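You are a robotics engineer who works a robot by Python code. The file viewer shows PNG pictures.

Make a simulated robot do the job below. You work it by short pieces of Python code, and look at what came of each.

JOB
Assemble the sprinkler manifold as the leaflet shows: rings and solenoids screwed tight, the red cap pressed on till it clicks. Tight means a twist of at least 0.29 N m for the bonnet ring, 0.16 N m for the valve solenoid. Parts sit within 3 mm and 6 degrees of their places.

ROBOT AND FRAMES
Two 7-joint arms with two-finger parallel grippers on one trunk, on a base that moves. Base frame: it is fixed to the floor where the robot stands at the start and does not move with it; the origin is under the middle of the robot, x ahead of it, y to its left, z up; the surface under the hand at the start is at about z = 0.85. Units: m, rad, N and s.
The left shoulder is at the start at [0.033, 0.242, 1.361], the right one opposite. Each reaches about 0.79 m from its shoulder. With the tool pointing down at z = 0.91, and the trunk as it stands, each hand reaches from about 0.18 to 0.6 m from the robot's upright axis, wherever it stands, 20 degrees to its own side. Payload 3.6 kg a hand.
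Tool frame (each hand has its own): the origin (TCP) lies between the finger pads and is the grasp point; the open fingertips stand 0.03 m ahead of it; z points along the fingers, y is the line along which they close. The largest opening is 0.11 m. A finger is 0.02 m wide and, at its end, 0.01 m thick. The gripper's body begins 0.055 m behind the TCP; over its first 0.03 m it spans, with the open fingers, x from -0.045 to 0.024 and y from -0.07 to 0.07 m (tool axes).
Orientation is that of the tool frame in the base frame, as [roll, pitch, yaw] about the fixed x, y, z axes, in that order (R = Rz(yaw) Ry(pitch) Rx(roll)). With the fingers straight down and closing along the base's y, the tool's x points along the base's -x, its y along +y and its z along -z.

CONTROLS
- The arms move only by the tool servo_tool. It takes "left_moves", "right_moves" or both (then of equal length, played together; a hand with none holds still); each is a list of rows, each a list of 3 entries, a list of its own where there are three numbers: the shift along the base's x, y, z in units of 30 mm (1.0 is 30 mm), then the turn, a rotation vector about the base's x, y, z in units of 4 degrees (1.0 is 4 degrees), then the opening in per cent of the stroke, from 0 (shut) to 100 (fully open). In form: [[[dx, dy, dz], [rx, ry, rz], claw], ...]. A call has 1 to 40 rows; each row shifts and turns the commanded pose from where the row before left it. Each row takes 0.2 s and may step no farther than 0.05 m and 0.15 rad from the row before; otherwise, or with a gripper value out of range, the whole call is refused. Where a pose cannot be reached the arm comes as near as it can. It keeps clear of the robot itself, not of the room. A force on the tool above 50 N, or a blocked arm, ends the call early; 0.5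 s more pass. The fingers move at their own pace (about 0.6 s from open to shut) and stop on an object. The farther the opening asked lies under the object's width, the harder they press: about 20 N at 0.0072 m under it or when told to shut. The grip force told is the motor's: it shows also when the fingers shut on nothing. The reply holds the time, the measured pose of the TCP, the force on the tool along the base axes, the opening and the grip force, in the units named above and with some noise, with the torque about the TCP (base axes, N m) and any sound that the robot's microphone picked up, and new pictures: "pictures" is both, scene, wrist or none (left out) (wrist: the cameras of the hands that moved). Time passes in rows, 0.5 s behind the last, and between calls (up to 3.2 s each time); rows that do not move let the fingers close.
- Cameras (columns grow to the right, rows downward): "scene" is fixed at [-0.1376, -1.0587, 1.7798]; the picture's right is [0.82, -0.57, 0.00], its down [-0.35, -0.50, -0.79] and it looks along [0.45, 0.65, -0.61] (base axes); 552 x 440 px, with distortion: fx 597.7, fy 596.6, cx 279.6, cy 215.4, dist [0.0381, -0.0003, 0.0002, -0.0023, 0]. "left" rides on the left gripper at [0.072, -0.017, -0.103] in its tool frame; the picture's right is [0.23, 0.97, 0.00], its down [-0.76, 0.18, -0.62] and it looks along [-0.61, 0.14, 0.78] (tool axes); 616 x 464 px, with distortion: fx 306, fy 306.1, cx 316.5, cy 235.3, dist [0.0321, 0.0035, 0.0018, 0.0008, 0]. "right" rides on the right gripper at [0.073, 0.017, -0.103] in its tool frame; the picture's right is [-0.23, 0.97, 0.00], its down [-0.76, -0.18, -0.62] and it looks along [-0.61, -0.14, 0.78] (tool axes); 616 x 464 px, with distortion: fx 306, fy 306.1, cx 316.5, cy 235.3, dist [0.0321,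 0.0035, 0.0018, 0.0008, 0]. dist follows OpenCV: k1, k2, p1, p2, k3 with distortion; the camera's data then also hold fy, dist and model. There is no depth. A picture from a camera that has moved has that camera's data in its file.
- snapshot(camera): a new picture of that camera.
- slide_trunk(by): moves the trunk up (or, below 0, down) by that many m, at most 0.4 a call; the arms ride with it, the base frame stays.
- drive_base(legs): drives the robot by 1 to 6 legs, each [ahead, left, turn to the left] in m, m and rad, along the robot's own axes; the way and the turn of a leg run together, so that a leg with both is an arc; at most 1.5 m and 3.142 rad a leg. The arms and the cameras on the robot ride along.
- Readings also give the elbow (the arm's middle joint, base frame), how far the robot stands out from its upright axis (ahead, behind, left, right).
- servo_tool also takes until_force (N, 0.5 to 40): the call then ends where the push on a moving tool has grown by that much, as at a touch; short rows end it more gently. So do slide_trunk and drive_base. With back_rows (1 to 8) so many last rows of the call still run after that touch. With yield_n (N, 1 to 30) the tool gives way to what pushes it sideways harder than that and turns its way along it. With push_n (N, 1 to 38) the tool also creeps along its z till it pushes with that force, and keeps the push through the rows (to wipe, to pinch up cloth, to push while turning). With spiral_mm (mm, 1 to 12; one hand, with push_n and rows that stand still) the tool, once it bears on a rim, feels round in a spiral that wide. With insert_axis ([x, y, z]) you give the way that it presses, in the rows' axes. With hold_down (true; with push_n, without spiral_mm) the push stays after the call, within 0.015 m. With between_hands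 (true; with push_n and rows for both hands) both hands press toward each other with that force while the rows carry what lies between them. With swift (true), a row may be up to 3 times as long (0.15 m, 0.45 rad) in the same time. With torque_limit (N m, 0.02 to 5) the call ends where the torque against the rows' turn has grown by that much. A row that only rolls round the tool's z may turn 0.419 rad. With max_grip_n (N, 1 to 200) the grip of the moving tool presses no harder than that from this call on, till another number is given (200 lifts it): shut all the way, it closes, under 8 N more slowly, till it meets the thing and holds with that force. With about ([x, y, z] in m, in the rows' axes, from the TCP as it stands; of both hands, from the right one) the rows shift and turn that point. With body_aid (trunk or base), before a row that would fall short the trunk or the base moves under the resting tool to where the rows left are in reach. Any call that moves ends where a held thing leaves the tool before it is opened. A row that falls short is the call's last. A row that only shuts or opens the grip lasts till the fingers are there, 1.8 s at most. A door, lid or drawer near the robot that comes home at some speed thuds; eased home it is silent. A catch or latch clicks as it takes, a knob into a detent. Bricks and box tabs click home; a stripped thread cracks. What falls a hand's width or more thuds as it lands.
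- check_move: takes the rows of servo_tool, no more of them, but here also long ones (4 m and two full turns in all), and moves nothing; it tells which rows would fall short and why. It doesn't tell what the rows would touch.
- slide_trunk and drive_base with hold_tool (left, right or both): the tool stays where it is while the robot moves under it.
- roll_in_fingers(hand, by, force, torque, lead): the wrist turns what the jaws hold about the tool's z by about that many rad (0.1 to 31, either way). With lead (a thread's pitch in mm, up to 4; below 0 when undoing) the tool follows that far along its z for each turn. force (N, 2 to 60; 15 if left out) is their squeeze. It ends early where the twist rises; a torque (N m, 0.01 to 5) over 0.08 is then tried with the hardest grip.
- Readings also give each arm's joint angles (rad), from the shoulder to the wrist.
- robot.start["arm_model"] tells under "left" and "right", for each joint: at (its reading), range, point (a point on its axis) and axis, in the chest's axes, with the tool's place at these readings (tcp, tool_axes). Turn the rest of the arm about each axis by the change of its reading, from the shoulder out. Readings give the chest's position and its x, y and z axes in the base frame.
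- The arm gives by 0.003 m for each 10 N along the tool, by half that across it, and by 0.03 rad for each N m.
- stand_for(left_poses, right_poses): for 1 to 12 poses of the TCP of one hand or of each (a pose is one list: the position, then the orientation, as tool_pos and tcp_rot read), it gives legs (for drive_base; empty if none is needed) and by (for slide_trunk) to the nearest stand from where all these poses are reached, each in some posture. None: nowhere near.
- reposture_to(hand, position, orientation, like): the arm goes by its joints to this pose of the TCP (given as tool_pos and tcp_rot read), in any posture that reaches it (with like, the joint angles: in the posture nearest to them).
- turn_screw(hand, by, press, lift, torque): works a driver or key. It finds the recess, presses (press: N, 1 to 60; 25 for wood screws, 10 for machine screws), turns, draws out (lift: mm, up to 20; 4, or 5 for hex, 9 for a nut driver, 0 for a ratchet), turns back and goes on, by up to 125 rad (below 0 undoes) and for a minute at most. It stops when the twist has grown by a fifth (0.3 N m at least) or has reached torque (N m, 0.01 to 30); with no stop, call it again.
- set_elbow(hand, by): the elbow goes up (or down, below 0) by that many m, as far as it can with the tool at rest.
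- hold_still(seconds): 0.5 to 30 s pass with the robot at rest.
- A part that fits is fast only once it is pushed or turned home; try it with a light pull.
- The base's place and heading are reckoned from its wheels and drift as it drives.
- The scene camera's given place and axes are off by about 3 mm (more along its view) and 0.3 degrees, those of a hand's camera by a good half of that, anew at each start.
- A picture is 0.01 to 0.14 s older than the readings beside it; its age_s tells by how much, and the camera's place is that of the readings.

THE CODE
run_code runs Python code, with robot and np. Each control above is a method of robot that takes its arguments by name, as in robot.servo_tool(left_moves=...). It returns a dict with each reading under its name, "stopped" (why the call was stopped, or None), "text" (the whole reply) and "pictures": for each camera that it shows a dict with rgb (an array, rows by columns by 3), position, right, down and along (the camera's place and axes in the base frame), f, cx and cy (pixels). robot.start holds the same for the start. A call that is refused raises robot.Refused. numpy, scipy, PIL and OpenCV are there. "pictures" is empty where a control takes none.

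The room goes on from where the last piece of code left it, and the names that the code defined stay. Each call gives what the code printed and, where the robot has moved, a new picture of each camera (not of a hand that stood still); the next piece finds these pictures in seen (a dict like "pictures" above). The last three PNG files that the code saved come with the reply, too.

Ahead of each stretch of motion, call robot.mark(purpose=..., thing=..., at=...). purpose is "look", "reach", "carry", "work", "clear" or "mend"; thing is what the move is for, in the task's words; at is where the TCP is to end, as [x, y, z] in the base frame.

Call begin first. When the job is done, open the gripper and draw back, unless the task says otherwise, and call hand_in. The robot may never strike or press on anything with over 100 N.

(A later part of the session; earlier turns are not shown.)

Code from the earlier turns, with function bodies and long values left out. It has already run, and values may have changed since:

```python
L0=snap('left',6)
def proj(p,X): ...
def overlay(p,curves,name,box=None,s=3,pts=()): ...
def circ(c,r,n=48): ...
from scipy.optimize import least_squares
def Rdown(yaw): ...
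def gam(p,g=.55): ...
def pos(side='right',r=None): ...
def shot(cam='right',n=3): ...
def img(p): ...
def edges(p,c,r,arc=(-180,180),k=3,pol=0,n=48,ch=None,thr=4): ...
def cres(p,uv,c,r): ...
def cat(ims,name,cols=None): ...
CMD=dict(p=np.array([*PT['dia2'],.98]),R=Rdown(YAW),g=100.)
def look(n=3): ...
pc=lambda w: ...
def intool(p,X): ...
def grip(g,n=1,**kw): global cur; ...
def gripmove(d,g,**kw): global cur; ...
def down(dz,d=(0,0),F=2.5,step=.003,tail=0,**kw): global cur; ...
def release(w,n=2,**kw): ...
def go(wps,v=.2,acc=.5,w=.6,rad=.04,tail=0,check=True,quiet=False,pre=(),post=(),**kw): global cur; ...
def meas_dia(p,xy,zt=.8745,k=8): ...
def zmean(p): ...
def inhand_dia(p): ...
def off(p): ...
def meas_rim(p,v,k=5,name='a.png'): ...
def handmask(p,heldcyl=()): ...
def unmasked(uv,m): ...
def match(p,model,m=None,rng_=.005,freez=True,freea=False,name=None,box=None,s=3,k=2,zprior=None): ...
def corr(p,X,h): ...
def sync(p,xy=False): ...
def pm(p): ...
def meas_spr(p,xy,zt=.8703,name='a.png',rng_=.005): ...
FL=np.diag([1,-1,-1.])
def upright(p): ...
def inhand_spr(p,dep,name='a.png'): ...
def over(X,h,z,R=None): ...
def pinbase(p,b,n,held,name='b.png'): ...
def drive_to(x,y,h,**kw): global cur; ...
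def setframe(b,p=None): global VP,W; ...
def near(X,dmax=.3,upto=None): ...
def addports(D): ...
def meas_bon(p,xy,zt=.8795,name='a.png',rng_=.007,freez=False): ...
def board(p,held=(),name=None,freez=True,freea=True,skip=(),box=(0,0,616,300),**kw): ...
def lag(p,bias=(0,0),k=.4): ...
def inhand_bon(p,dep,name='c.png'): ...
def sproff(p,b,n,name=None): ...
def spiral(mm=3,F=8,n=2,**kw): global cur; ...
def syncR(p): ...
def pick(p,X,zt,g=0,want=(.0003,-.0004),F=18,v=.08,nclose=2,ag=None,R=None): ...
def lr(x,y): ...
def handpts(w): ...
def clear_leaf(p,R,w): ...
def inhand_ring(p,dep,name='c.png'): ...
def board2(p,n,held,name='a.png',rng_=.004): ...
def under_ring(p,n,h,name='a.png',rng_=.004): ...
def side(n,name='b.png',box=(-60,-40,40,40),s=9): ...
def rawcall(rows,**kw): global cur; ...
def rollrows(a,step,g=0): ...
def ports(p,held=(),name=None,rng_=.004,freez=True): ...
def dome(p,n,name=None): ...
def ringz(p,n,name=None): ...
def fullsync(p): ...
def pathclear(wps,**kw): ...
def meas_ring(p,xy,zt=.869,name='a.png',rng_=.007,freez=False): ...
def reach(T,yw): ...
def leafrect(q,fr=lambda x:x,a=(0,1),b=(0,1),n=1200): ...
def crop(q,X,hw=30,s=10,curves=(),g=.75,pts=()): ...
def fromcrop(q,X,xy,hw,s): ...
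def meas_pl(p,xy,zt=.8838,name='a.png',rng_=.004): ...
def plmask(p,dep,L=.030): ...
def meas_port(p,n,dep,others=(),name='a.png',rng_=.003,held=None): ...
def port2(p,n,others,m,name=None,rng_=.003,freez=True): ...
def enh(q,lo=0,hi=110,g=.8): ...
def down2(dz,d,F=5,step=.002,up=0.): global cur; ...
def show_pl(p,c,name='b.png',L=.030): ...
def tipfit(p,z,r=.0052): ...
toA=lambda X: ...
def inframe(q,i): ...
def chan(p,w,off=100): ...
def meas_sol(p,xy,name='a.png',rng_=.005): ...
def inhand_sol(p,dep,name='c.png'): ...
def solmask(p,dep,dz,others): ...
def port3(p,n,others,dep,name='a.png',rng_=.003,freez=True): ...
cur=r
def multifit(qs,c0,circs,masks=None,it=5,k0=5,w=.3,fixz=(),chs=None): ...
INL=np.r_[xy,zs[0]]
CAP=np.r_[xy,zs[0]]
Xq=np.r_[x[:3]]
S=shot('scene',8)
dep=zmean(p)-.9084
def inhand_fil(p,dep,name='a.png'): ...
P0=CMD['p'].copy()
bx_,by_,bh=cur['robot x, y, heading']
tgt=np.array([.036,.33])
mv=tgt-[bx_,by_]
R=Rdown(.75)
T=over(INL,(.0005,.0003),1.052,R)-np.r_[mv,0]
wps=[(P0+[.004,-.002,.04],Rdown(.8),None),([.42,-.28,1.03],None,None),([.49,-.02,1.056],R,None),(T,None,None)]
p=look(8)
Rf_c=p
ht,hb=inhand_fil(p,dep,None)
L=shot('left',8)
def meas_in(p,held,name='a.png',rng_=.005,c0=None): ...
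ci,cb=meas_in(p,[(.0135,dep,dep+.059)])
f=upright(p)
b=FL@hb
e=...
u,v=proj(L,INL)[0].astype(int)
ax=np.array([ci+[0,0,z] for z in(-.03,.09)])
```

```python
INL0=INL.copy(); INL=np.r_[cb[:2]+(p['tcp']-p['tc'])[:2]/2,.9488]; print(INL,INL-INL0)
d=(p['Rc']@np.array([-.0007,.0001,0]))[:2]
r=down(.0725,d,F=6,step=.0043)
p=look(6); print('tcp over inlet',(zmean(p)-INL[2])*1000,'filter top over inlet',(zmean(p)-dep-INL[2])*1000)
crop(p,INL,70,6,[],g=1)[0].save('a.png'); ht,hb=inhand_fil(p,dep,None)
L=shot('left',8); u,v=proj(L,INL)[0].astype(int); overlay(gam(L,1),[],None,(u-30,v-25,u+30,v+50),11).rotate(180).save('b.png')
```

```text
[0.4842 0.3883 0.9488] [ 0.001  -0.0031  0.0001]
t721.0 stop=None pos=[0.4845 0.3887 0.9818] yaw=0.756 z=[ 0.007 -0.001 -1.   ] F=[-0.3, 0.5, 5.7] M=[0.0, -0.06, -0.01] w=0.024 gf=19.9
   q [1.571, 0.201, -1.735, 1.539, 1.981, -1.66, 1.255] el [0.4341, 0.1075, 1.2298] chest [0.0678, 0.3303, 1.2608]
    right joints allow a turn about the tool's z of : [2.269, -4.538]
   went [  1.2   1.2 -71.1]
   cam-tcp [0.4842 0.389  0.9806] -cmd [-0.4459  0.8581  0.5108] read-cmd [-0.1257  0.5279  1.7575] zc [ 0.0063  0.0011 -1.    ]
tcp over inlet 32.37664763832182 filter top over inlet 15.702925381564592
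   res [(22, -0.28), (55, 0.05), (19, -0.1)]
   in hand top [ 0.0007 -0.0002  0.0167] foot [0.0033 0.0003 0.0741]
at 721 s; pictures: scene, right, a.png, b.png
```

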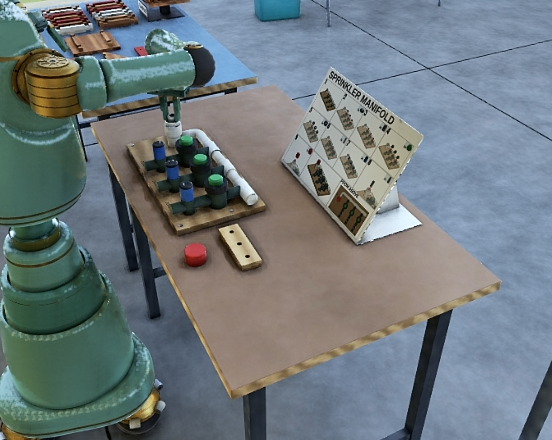

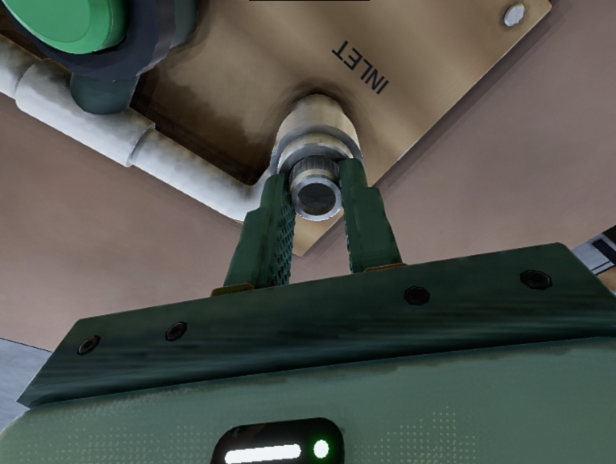

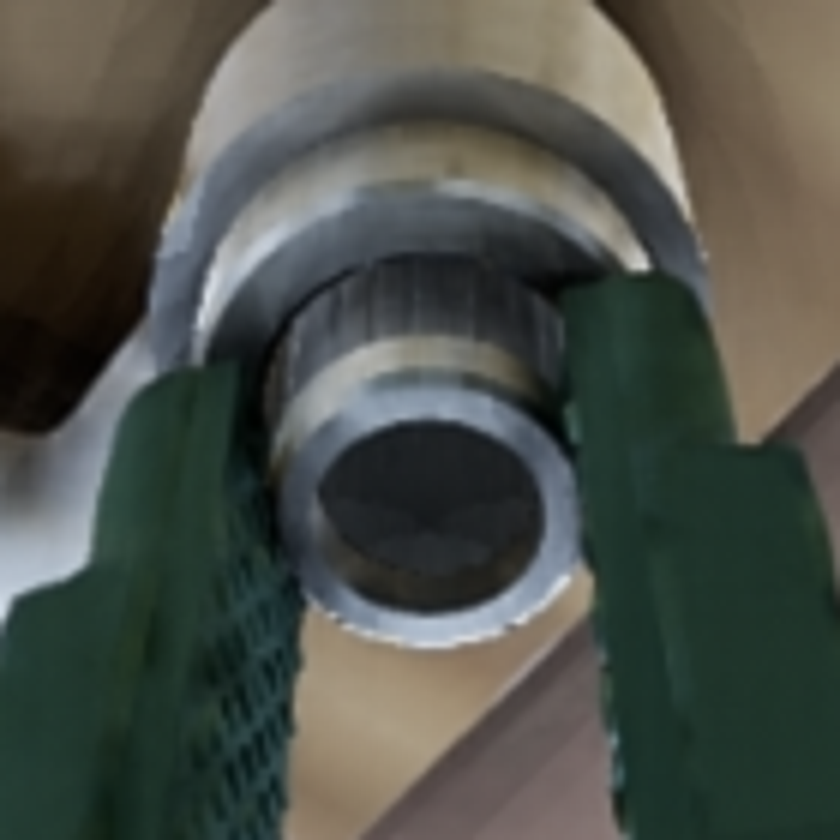

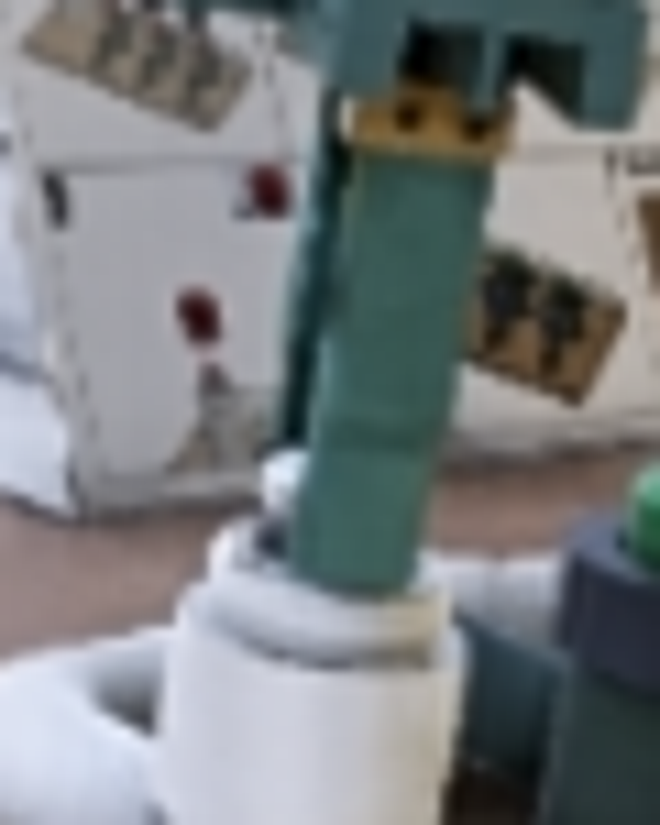

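```python
P0=CMD['p'].copy(); Xc=CAP+np.r_[(INL-INL0)[:2],0]
robot.mark(purpose='clear',thing='let go of the filter',at=[float(P0[0]),float(P0[1]),1.015])
r=grip(pc(.04),2)
robot.mark(purpose='reach',thing='red cap',at=[float(Xc[0]),float(Xc[1]),0.8915])
wps=[(P0+[0,0,.036],Rdown(.75),None),([.42,.10,1.012],None,pc(.055)),([Xc[0]+.022,Xc[1]+.008,.985],Rdown(.7),pc(.066)),([Xc[0],Xc[1],.93],None,None)]
pathclear(wps,v=.25,rad=.04)
r=go(wps,v=.25,rad=.04,tail=2)
p=look(6); Rcap_a=p
def meas_cap(p,xy,name='a.png',rng_=.006,z0=.8505):
    dz=p['tc'][2]-zmean(p); m=handmask(p); B=chan(p,(2,-2,0),20); zb=z0+dz
    C=match(B,[([*xy,zb+.0306],.0239,(-75,75),-1),([*xy,zb],.0242,(105,255),-1)],m,freez=False,rng_=rng_); c=C[0]
    if name: crop(p,c-[0,0,.012],70,6,[circ(c,.0239),circ(C[1],.0242)],g=.8)[0].save(name)
    print('   cap',c,'tool',intool(p,c)); return c
Xq=meas_cap(p,Xc[:2])
L=shot('left',8); u,v=proj(L,INL)[0].astype(int); overlay(gam(L,1.2),[circ(INL,.0199),(circ(INL+[0,0,.0157],.0123),'red')],None,(u-25,v-22,u+25,v+28),16).rotate(180).save('b.png')
```

```text
t722.2 stop=None pos=[0.485  0.3892 0.9813] yaw=0.755 z=[ 0.003 -0.001 -1.   ] F=[0.0, -0.2, -0.3] M=[-0.01, -0.02, 0.01] w=0.0401 gf=0.1
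   q [1.571, 0.197, -1.735, 1.534, 1.986, -1.662, 1.253] el [0.4355, 0.113, 1.2244] chest [0.0696, 0.3308, 1.2605]
    right joints allow a turn about the tool's z of : [2.269, -4.538]
    right_mean force : [0.0, -0.03, 0.32]
   leaflet room [0.297 0.302 0.283 0.267 0.26  0.26  0.263 0.268 0.277 0.288 0.3   0.312 0.316 0.312 0.311]
   15 every row is in reach
t725.7 stop=None pos=[ 0.2986 -0.0888  0.9281] yaw=0.705 z=[-0.002 -0.001 -1.   ] F=[-0.2, -0.3, -0.9] M=[0.02, 0.02, 0.0] w=0.0664 gf=0.0
   q [1.534, 1.95, -2.063, 2.337, 1.522, -1.312, 0.29] el [0.0773, -0.2157, 1.2555] chest [0.0687, 0.3309, 1.2606]
    right joints allow a turn about the tool's z of : [2.618, -3.316]
    right_mean force : [0.15, -0.12, 0.04]
   cam-tcp [ 0.2988 -0.0892  0.9281] -cmd [-1.6124  0.1025 -1.8846] read-cmd [-1.8346  0.5401 -1.9   ] zc [-0.0031  0.0006 -1.    ]
   match shift [-2.835   0.8108  0.    ] ang 0.0 res [(30, -0.13), (30, -0.11)] mad 0.118
   cap [ 0.2976 -0.0885  0.8811] tool [0.0004 0.0012 0.047 ]
at 726 s; pictures: scene, right, a.png, b.png
```

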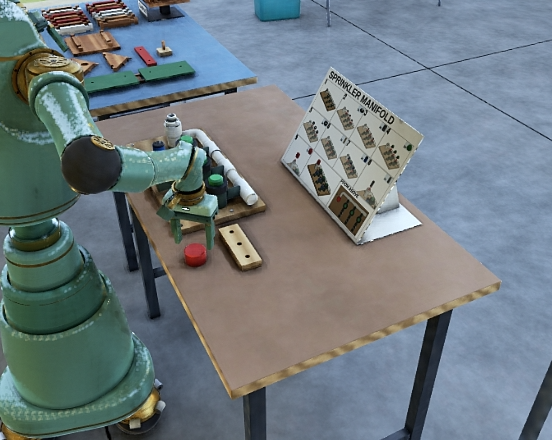

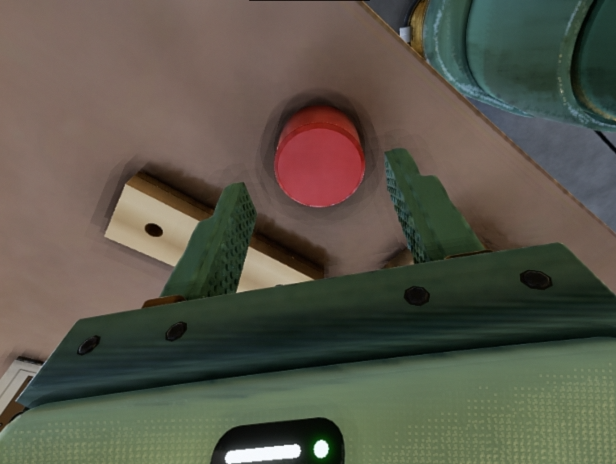

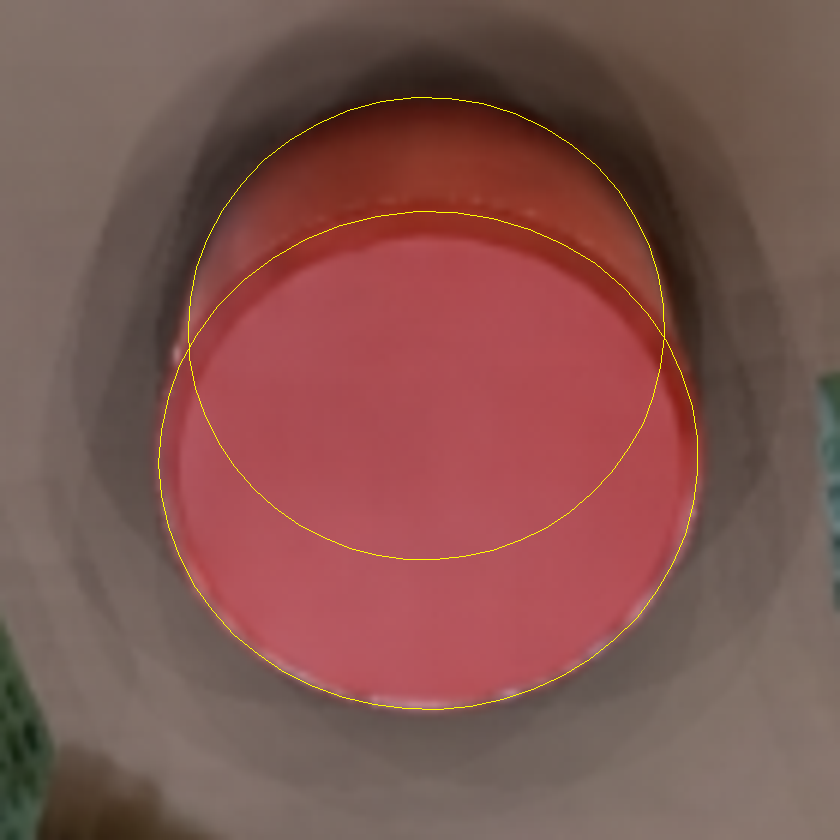

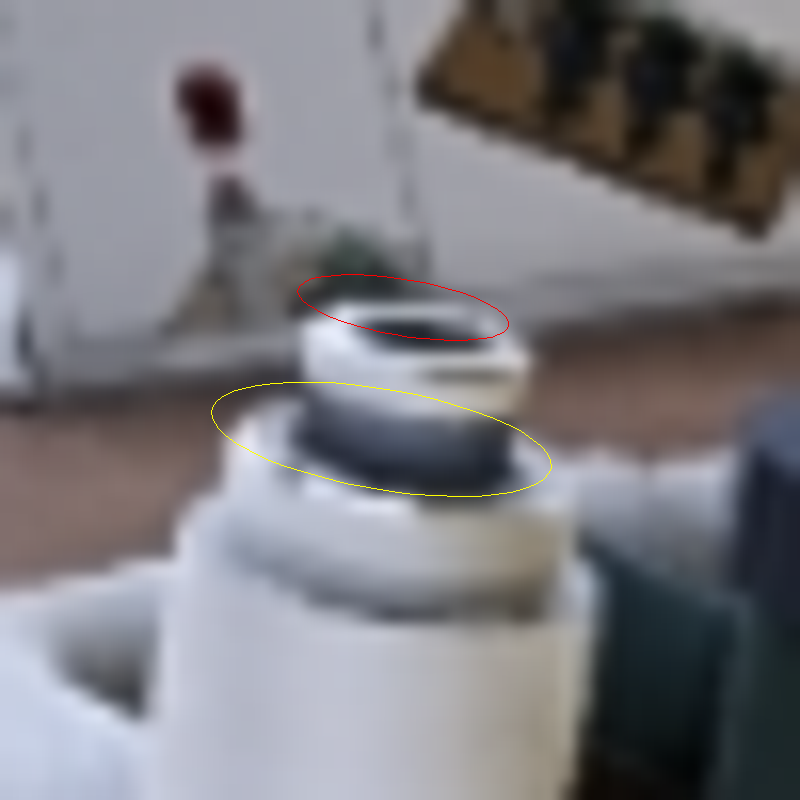

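```python
leafrect(L0,a=(-.02,.33),b=(-.02,.40),n=900).save('a.png')
ims=[leafrect(q,fr,a=(0,.3),b=(0,.35),n=600) for q,fr in ((L,W),(S,lambda x:x))]; cat(ims,'b.png')
```

```text
at 726 s; pictures: a.png, b.png
```

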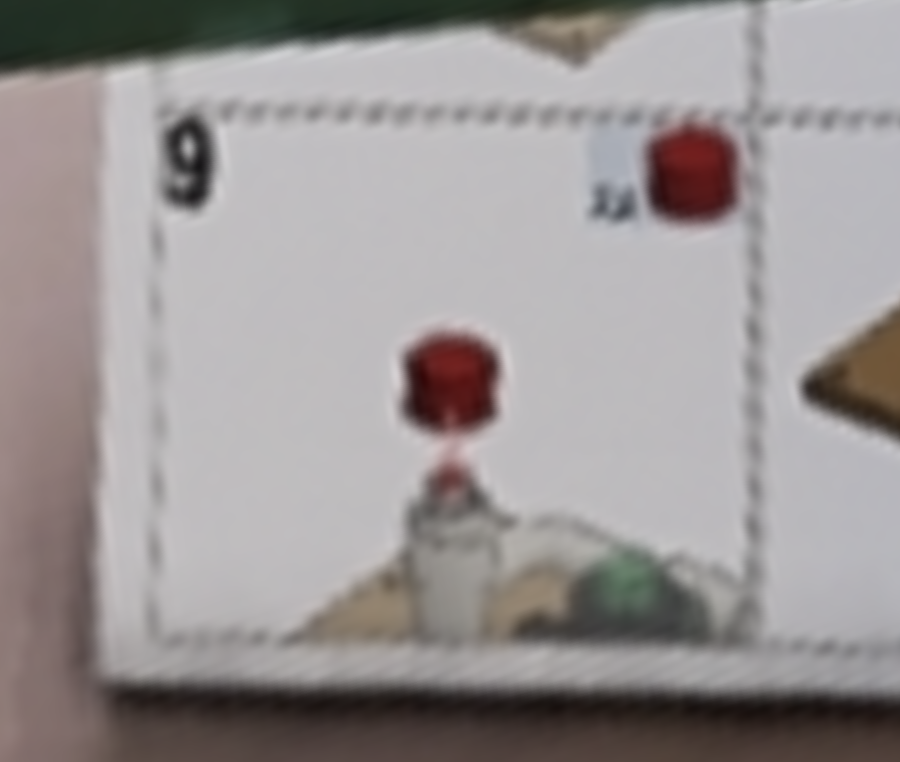

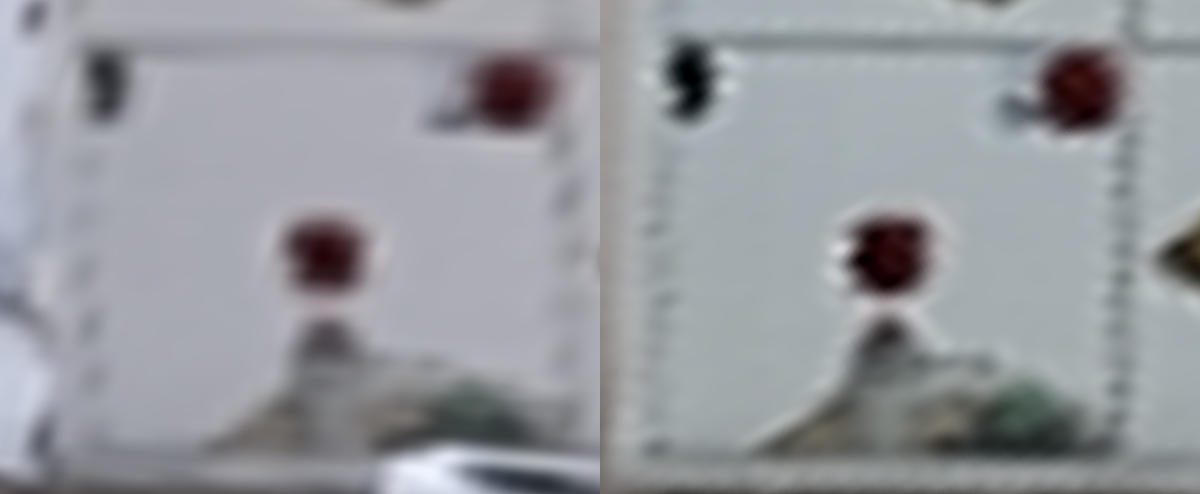

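```python
r=pick(p,Xq,.8905,F=20,want=(.0005,-.0003))
p=look(6); dep=zmean(p)-.8811; print(dep); Rcap_b=p
def inhand_cap(p,dep,name='c.png'):
    f=upright(p); B=chan(f,(2,-2,0),20)
    C=match(B,[([0,0,-dep],.0239,(-75,75),-1),([0,0,-dep-.0306],.0242,(105,255),-1)],handmask(p),freez=False,rng_=.004); c=C[0]
    if name: crop(f,c-[0,0,.012],80,5,[circ(c,.0239),circ(C[1],.0242)],g=.8)[0].save(name)
    print('   in hand',FL@c); return FL@c
h=inhand_cap(p,dep,None)
assert .044<cur['right_grip_width']<.051
sync(p); P0=CMD['p'].copy(); R=Rdown(.75); T=over(INL,h,INL[2]+.0157+.010+dep+.0306,R); print(T)
robot.mark(purpose='carry',thing='red cap onto the inlet',at=[float(T[0]),float(T[1]),0.98])
wps=[(P0+[.004,-.002,.05],Rdown(.7),None),([.365,-.055,1.022],None,None),([.45,.20,1.035],R,None),(T+[0,-.01,.016],None,None),(T,None,None)]
pathclear(wps,v=.25,rad=.04)
r=go(wps,v=.25,rad=.04,tail=2)
p=look(8); Rcap_c=p; h=inhand_cap(p,dep)
crop(p,INL,60,7,[circ(INL,.0199),(circ(INL-[0,0,.0115],.0243),'red')],g=1.1)[0].save('a.png')
L=shot('left',8); u,v=proj(L,INL)[0].astype(int); overlay(gam(L,1.1),[(np.array([INL-[0,0,.04],INL+[0,0,.07]]),'red')],None,(u-25,v-22,u+25,v+48),13).rotate(180).save('b.png')
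```

```text
shift [ -1.7008   1.3818 -37.6077]
t727.9 stop=None pos=[ 0.2983 -0.0878  0.891 ] yaw=0.703 z=[-0.002  0.001 -1.   ] F=[-1.1, -0.1, -0.2] M=[0.0, 0.0, 0.0] w=0.048 gf=20.3
   q [1.48, 1.855, -2.157, 2.267, 1.377, -1.148, 0.319] el [0.105, -0.217, 1.2538] chest [0.0688, 0.3312, 1.26]
    right joints allow a turn about the tool's z of : [2.618, -3.316]
    right_mean force : [-0.03, 0.08, -0.2]
   cam-tcp [ 0.2997 -0.0878  0.8916] -cmd [ 0.9433  0.1131 -0.7842] read-cmd [-0.4338  0.1583 -1.3923] zc [-0.0005 -0.0017 -1.    ]
0.010204054017763253
   match shift [-0.0034  0.3522  0.    ] ang 0.0 res [(25, 0.06), (27, 0.05)] mad 0.061
   in hand [-0.     -0.0004  0.0102]
[0.484  0.3885 1.0153]
   leaflet room [0.301 0.309 0.31  0.304 0.297 0.29  0.283 0.276 0.269 0.263 0.266 0.278 0.296 0.307 0.307]
   15 every row is in reach
t731.6 stop=None pos=[0.4836 0.3916 1.015 ] yaw=0.746 z=[ 0.004 -0.003 -1.   ] F=[-0.4, -0.5, -0.6] M=[0.0, 0.01, -0.02] w=0.048 gf=20.1
   q [1.592, 0.209, -1.649, 1.562, 2.056, -1.782, 1.319] el [0.438, 0.1064, 1.2349] chest [0.069, 0.3315, 1.2602]
    right joints allow a turn about the tool's z of : [2.443, -4.712]
    right_mean force : [0.42, 0.04, -0.03]
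   cam-tcp [0.4863 0.3912 1.0151] -cmd [ 2.2703  2.6793 -0.2524] read-cmd [-0.3944  3.0755 -0.3041] zc [ 0.003  -0.0011 -1.    ]
   match shift [0.1223 0.2781 0.    ] ang 0.0 res [(25, 0.15), (27, 0.1)] mad 0.115
   in hand [ 0.0001 -0.0003  0.0102]
at 732 s; pictures: scene, right, c.png, a.png, b.png
```

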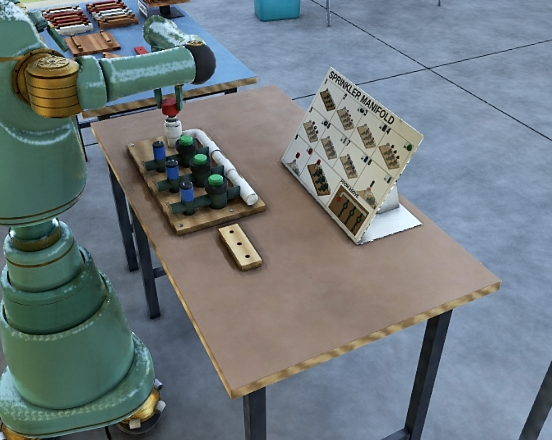

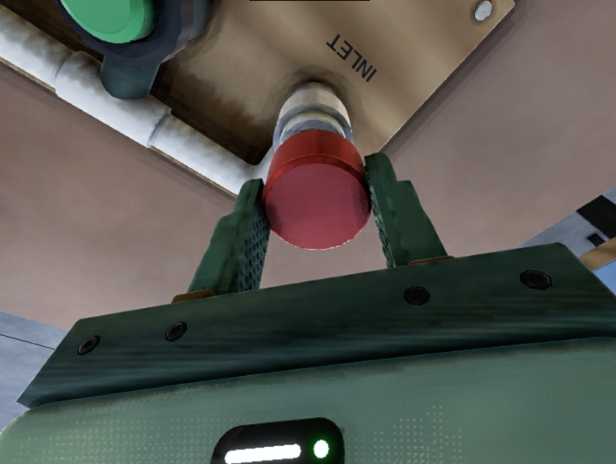

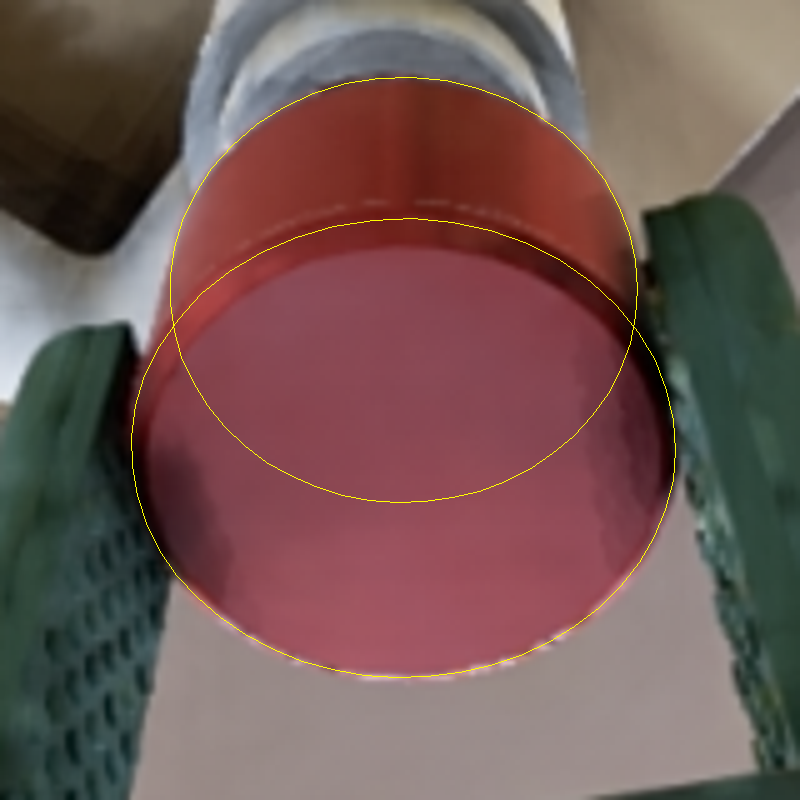

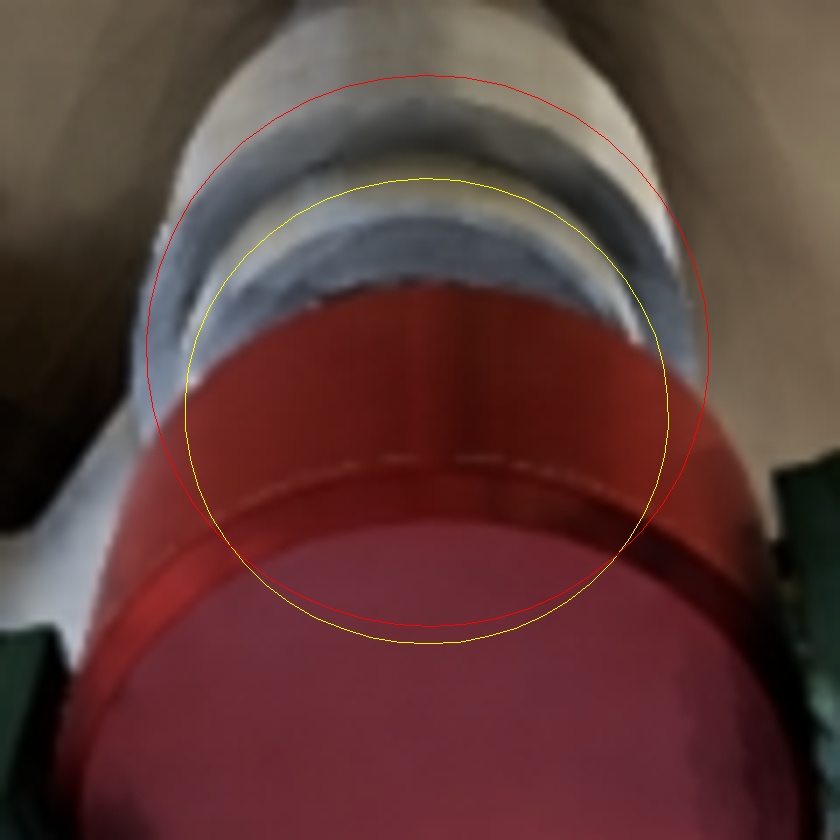

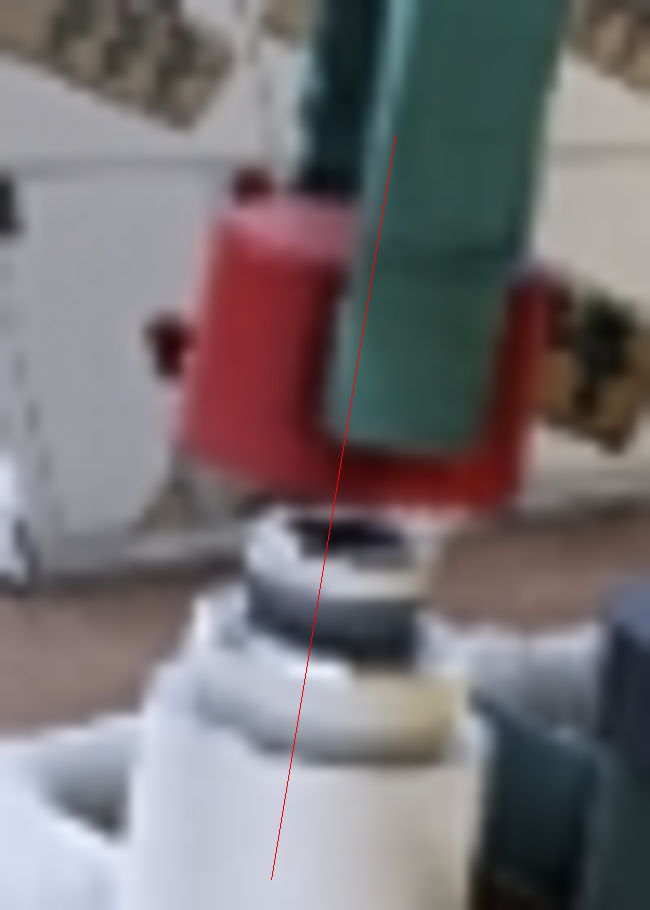

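```python
q=Rf_c; m=handmask(q,[(.0135,.0167,.0757)]); c=cb.copy(); x=np.array([.0115,.0243])
for it in range(3):
    e=edges(q,c-[0,0,x[0]],x[1],(70,290),2.5,0,60,thr=2.5); e=e[unmasked(e,m)]
    s=least_squares(lambda x:cres(q,e,c-[0,0,x[0]],x[1])*1000,x,loss='cauchy',f_scale=.2,x_scale=1e-3); x=s.x
print('shoulder',x,len(e),np.median(abs(s.fun))); SH=x.copy()
im1=crop(q,c,45,7,[circ(c,.0133),(circ(c-[0,0,x[0]],x[1]),'red'),(circ(c,.0188),'cyan')],g=1.1)[0]
dz=p['tc'][2]-zmean(p); c=INL+[.002,0,dz]; m=handmask(p,[(.0248,dep,dep+.031)])
C=match(p,[(c-[0,0,SH[0]],SH[1],(80,280),0)],m,freez=False,rng_=.0012); cc=C[0]+[0,0,SH[0]]; print('inlet in tool',intool(p,cc))
im2=crop(p,cc,50,6.3,[(circ(cc-[0,0,x[0]],x[1]),'red'),(circ(cc,.0188),'cyan')],g=1.1)[0]; cat([im1,im2],'a.png')
```

```text
shoulder [0.0106 0.0245] 52 0.18330043423391007
   match shift [ 0.0248 -0.2383  0.    ] ang 0.0 res [(33, 0.06)] mad 0.117
inlet in tool [ 0.0023 -0.0021  0.0662]
at 732 s; pictures: a.png
```

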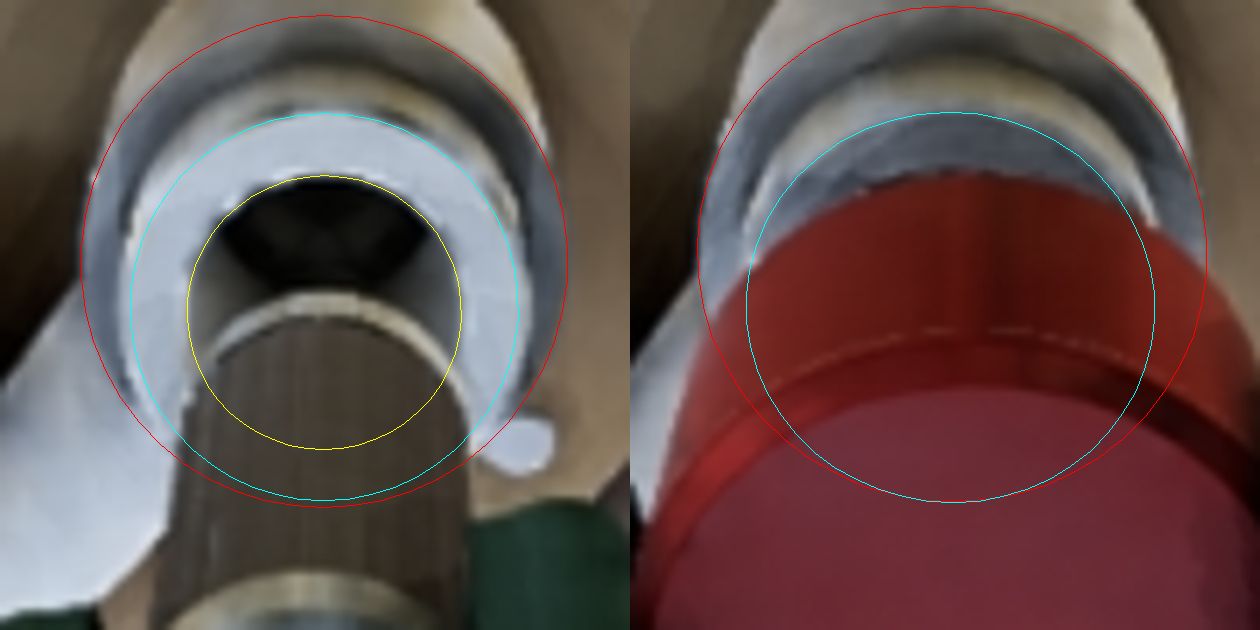

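```python
d=corr(p,cc,h)+np.clip(.45*off(p)[:2],-.0013,.0013); print(d)
r=down(.037,d,F=8,step=.0031); print([l for l in r['text'].split('\n') if 'sound' in l or 'hear' in l or 'click' in l])
p=look(8); print('cap rim over neck top',(zmean(p)-dep-.0306-INL[2])*1000); h=inhand_cap(p,dep,None)
dz=p['tc'][2]-zmean(p); c=INL+[.001,0,dz]; m=handmask(p,[(.0243,dep,dep+.0306)])
C=match(p,[(c-[0,0,SH[0]],SH[1],(100,260),0)],m,freez=False,rng_=.0015); cc=C[0]+[0,0,SH[0]]; print('inlet in tool',intool(p,cc))
crop(p,cc,60,7,[(circ(cc-[0,0,SH[0]],SH[1]),'red')],g=1.0)[0].save('a.png')
L=shot('left',8); u,v=proj(L,INL)[0].astype(int); overlay(gam(L,1.1),[],None,(u-25,v-25,u+25,v+35),14).rotate(180).save('b.png')
```

```text
corr [-0.2991 -2.8116]
[ 0.0001 -0.0015]
t734.4 stop=None pos=[0.4826 0.3872 0.9802] yaw=0.746 z=[ 0.005 -0.001 -1.   ] F=[0.2, -0.3, 5.7] M=[0.0, 0.02, -0.02] w=0.048 gf=19.9
   q [1.518, 0.213, -1.669, 1.546, 1.96, -1.73, 1.288] el [0.438, 0.1064, 1.2111] chest [0.0685, 0.3315, 1.2603]
    right joints allow a turn about the tool's z of : [2.269, -4.538]
   went [ -1.   -4.4 -34.8]
[]
   cam-tcp [0.4836 0.3884 0.9805] -cmd [-0.4675  1.4023  2.1768] read-cmd [-1.5174  0.1923  1.8959] zc [ 0.0045  0.0023 -1.    ]
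cap rim over neck top -9.263641099402697
   match shift [0.074  0.2303 0.    ] ang 0.0 res [(25, 0.19), (27, 0.05)] mad 0.091
   in hand [ 0.0001 -0.0002  0.0102]
   match shift [-8.0156 -1.5128  0.    ] ang 0.0 res [(16, 0.01)] mad 0.156
inlet in tool [0.006  0.0032 0.0315]
at 734 s; pictures: scene, right, a.png, b.png
```

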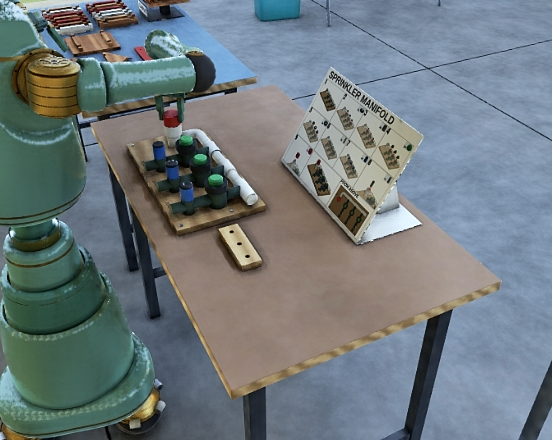

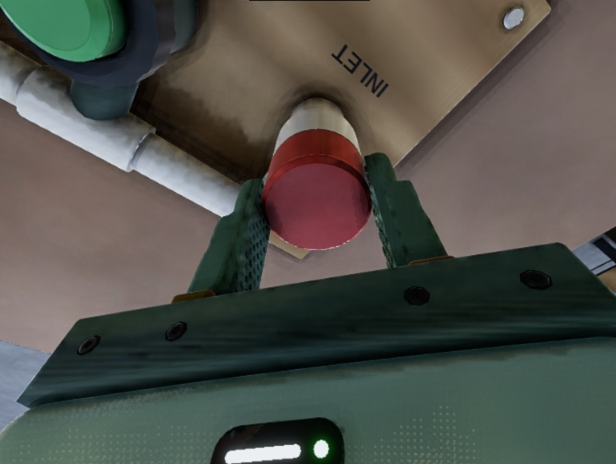

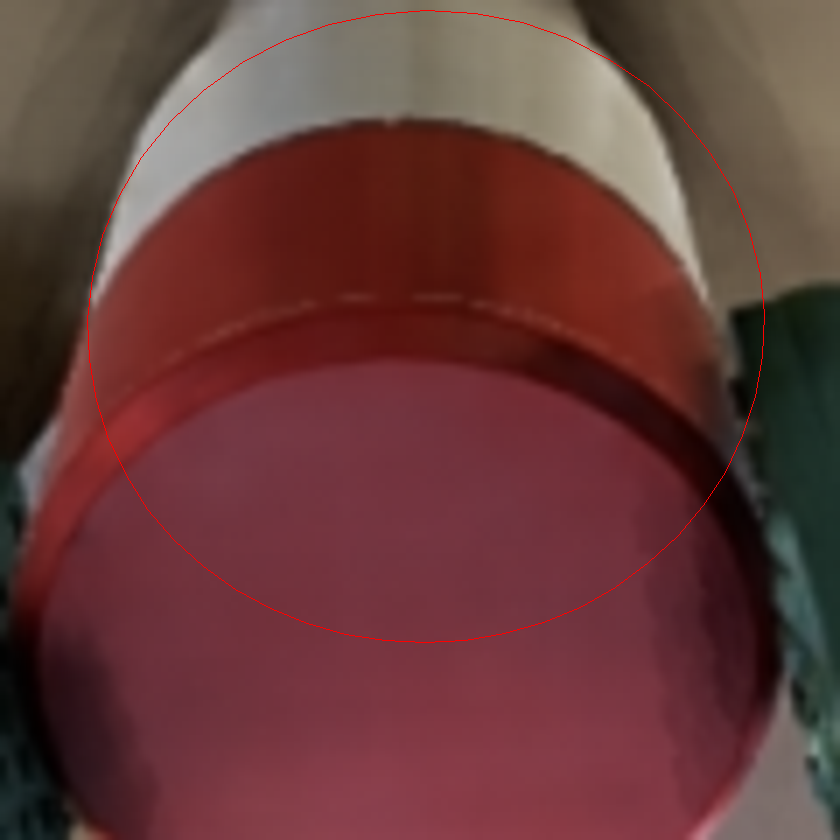

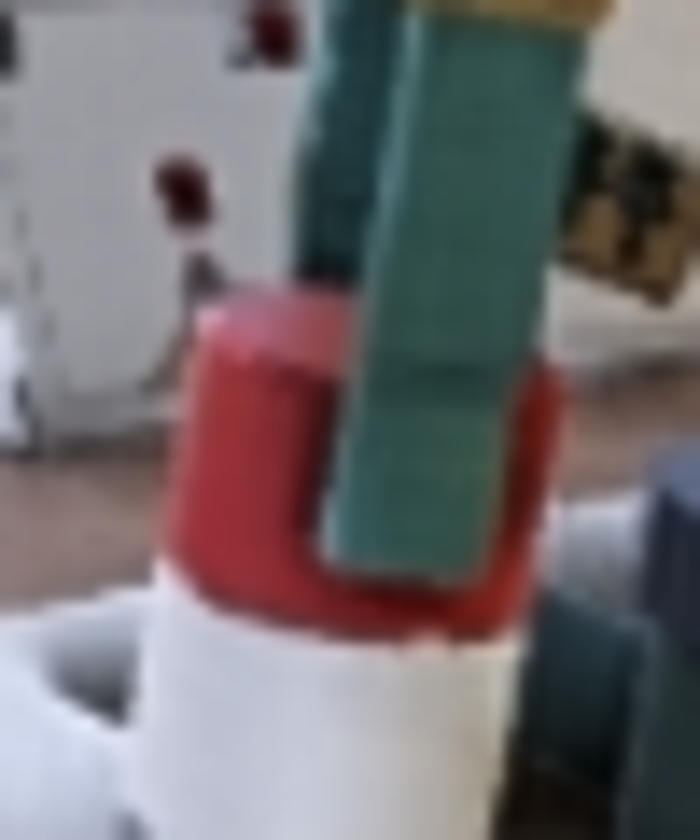

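```python
robot.mark(purpose='work',thing='press the red cap home till it clicks',at=[float(pos()[0]),float(pos()[1]),0.978])
r=down(.008,(0,0),F=22,step=.0016); print(r['text'][-330:])
p=look(8); print('cap rim over neck top',(zmean(p)-dep-.0306-INL[2])*1000); h=inhand_cap(p,dep,None)
crop(p,INL,60,7,[],g=1.0)[0].save('a.png')
L=shot('left',8); u,v=proj(L,INL)[0].astype(int); overlay(gam(L,1.1),[],None,(u-25,v-25,u+25,v+35),14).rotate(180).save('b.png')
```

```text
t735.6 stop=None pos=[0.4827 0.3891 0.9779] yaw=0.749 z=[ 0.002 -0.    -1.   ] F=[-1.9, -4.0, 18.8] M=[0.02, 0.04, 0.05] w=0.048 gf=19.7
   q [1.515, 0.208, -1.669, 1.538, 1.957, -1.728, 1.281] el [0.4347, 0.106, 1.2113] chest [0.0666, 0.3299, 1.2606]
    right joints allow a turn about the tool's z of : [2.269, -4.538]
    heard : snap
   went [ 0.1  1.9 -2.3]
ts allow a turn about the tool's z of: [2.269, -4.538]
trunk travel left (down, up): [-0.374, 0.389]
robot x, y, heading: [0.0333, 0.3247, 0.152]
stands out: [0.505, 0.32, 0.592, 0.338]
chest position: [0.0666, 0.3299, 1.2606]
chest axes: [[0.9843, 0.1525, -0.0889], [-0.1531, 0.9882, 0.0002], [0.0879, 0.0134, 0.996]]
heard: snap
   cam-tcp [0.4854 0.3882 0.9781] -cmd [1.2457 1.216  7.8264] read-cmd [-1.4174  2.0923  7.5959] zc [ 0.0046  0.0008 -1.    ]
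cap rim over neck top -11.58884601934551
   match shift [0.1023 0.2646 0.    ] ang 0.0 res [(25, 0.18), (27, 0.06)] mad 0.113
   in hand [ 0.0001 -0.0003  0.0102]
at 736 s; pictures: scene, a.png, b.png
```

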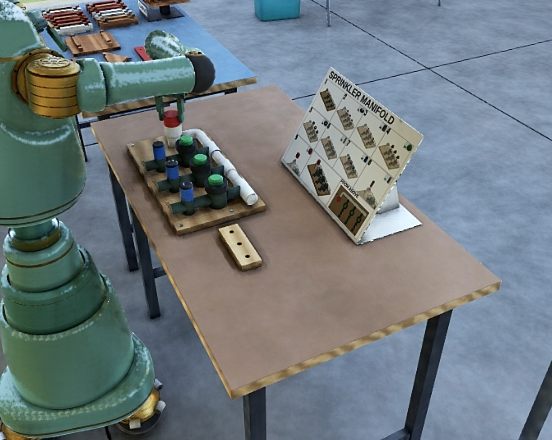

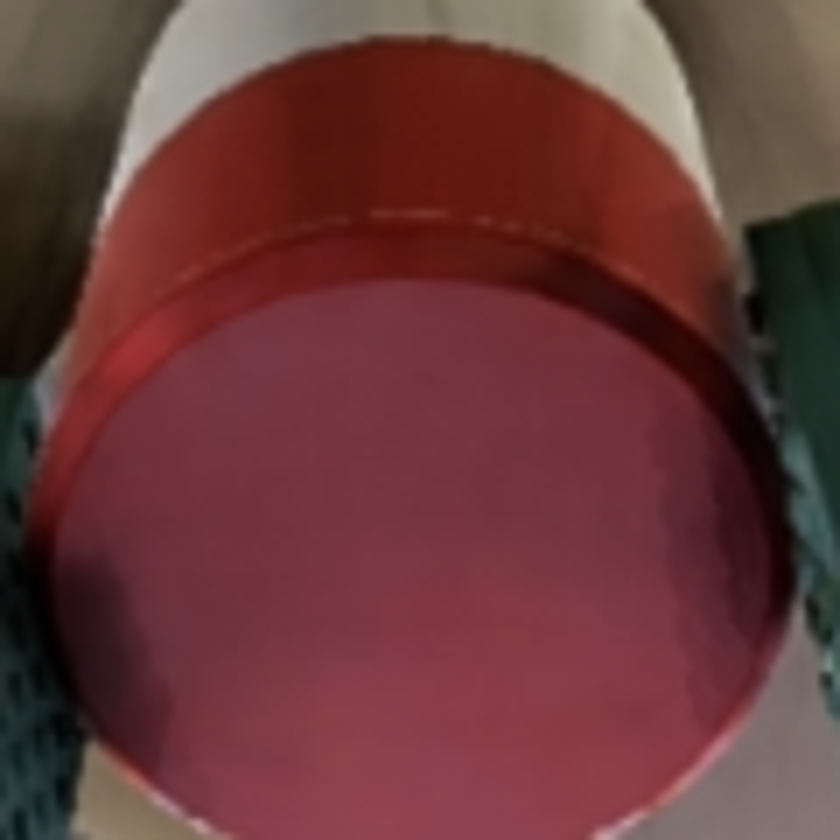

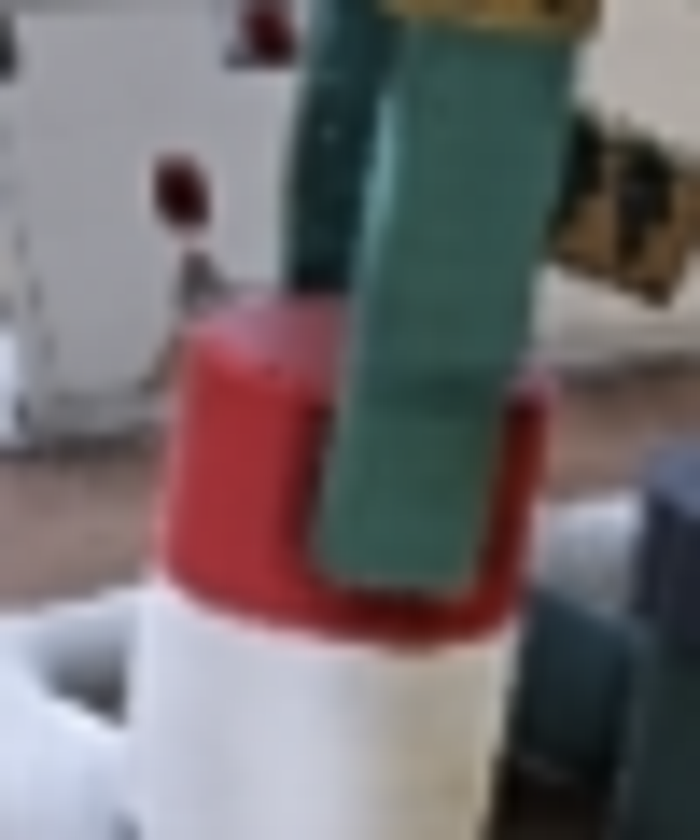

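```python
robot.mark(purpose='work',thing='try the red cap with a light pull',at=[float(pos()[0]),float(pos()[1]),0.979])
rows=[[[0,0,z/.03],[0,0,0],0] for z in(.004,.003,.0016)]+[[[0,0,0],[0,0,0],0]]*2
r=rawcall(rows); CMD['p']=CMD['p']+[0,0,.0086]
p=look(6); print('cap rim over neck top',(zmean(p)-dep-.0306-INL[2])*1000); h=inhand_cap(p,dep,None)
L=shot('left',8); u,v=proj(L,INL)[0].astype(int); overlay(gam(L,1.1),[],None,(u-25,v-25,u+25,v+35),14).rotate(180).save('b.png')
```

```text
t736.7 stop=None pos=[0.4827 0.3891 0.9779] yaw=0.750 z=[ 0.004  0.002 -1.   ] F=[-1.7, -1.6, 0.9] M=[0.04, -0.07, 0.07] w=0.0474 gf=20.1
   q [1.517, 0.211, -1.67, 1.545, 1.957, -1.728, 1.285] el [0.4337, 0.1045, 1.2093] chest [0.0684, 0.331, 1.2595]
    right joints allow a turn about the tool's z of : [2.269, -4.538]
    right_mean force : [-1.37, -1.86, 0.75]
   went [0. 0. 0.] yaw 0.7485926535897933 -> 0.7495926535897933
   cam-tcp [0.4854 0.3883 0.9781] -cmd [ 1.2748  1.2554 -0.7679] read-cmd [-1.4174  2.0923 -1.0041] zc [ 0.0042  0.0016 -1.    ]
cap rim over neck top -11.585985337997485
   match shift [0.1012 0.2499 0.    ] ang 0.0 res [(25, 0.2), (27, 0.09)] mad 0.129
   in hand [ 0.0001 -0.0002  0.0102]
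at 737 s; pictures: scene, b.png
```

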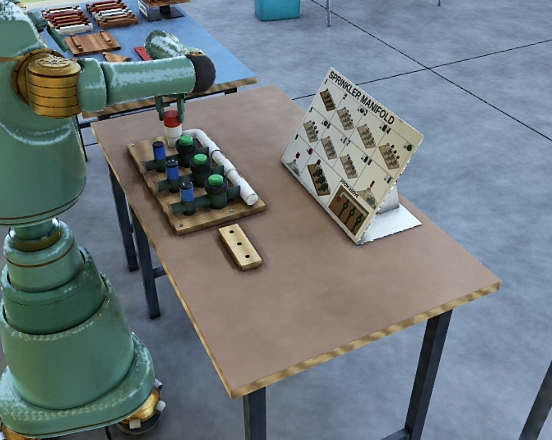

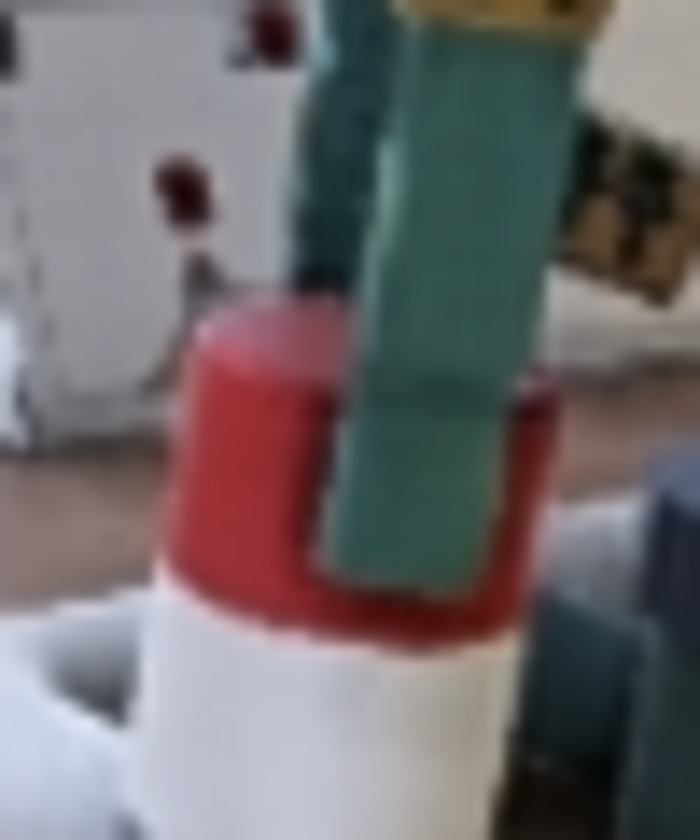

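```python
rows=[[[0,0,.0019/.03],[0,0,0],0]]+[[[0,0,0],[0,0,0],0]]*2
r=rawcall(rows); CMD['p']=CMD['p']+[0,0,.0019]
p=look(6); print('cap rim over neck top',(zmean(p)-dep-.0306-INL[2])*1000); h=inhand_cap(p,dep,None)
```

```text
t737.4 stop=None pos=[0.4828 0.3891 0.9779] yaw=0.750 z=[ 0.005  0.002 -1.   ] F=[-2.9, -0.8, -5.1] M=[0.0, -0.03, 0.04] w=0.0474 gf=20.3
   q [1.517, 0.211, -1.67, 1.545, 1.958, -1.728, 1.285] el [0.4337, 0.1045, 1.2093] chest [0.0687, 0.3311, 1.2595]
    right joints allow a turn about the tool's z of : [2.269, -4.538]
    right_mean force : [-1.64, -0.7, -5.08]
   went [0.1 0.  0. ] yaw 0.7495926535897933 -> 0.7495926535897933
   cam-tcp [0.4854 0.3883 0.9782] -cmd [ 1.3044  1.2513 -2.6508] read-cmd [-1.3174  2.0923 -2.9041] zc [ 0.0034  0.0009 -1.    ]
cap rim over neck top -11.577416294076826
   match shift [0.0866 0.2815 0.    ] ang 0.0 res [(25, 0.19), (27, 0.1)] mad 0.117
   in hand [ 0.0001 -0.0003  0.0102]
at 737 s; pictures: scene
```

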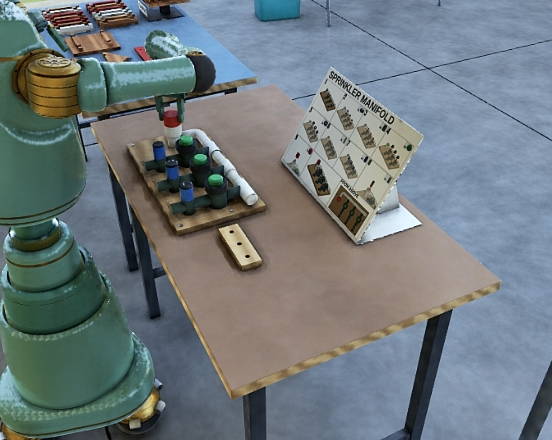

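```python
P0=CMD['p'].copy(); T=np.array([.43,.19,1.11])
robot.mark(purpose='clear',thing='let go of the red cap and draw back',at=[float(x) for x in T])
pre=[[[0,0,0],[0,0,0],pc(.07)]]*2
r=go([(P0+[0,0,.065],Rdown(.74),pc(.085)),(T,Rdown(.3),100.)],v=.2,rad=.03,pre=pre,tail=1)
p=look(6); overlay(gam(p,.7),[],'a.png',(0,0,616,330),2)
L=shot('left',8); overlay(gam(L,.8),[],None,(170,80,410,230),5).rotate(180).save('b.png')
S=shot('scene',8); overlay(gam(S,.8),[],'c.png',(110,100,290,280),6)
```

```text
t741.1 stop=None pos=[0.4261 0.1922 1.1095] yaw=0.301 z=[-0.004  0.003 -1.   ] F=[-0.4, -0.4, -0.1] M=[-0.01, -0.04, 0.0] w=0.1085 gf=0.0
   q [1.913, 0.883, -1.712, 2.22, 2.313, -1.836, 1.754] el [0.3699, -0.0914, 1.3124] chest [0.0687, 0.3306, 1.2599]
    right joints allow a turn about the tool's z of : [1.745, -5.411]
   cam-tcp [0.4282 0.1914 1.1092] -cmd [-1.8192  1.3902 -0.8462] read-cmd [-3.9  2.2 -0.5] zc [-0.0007  0.0015 -1.    ]
at 741 s; pictures: scene, right, a.png, b.png, c.png
```

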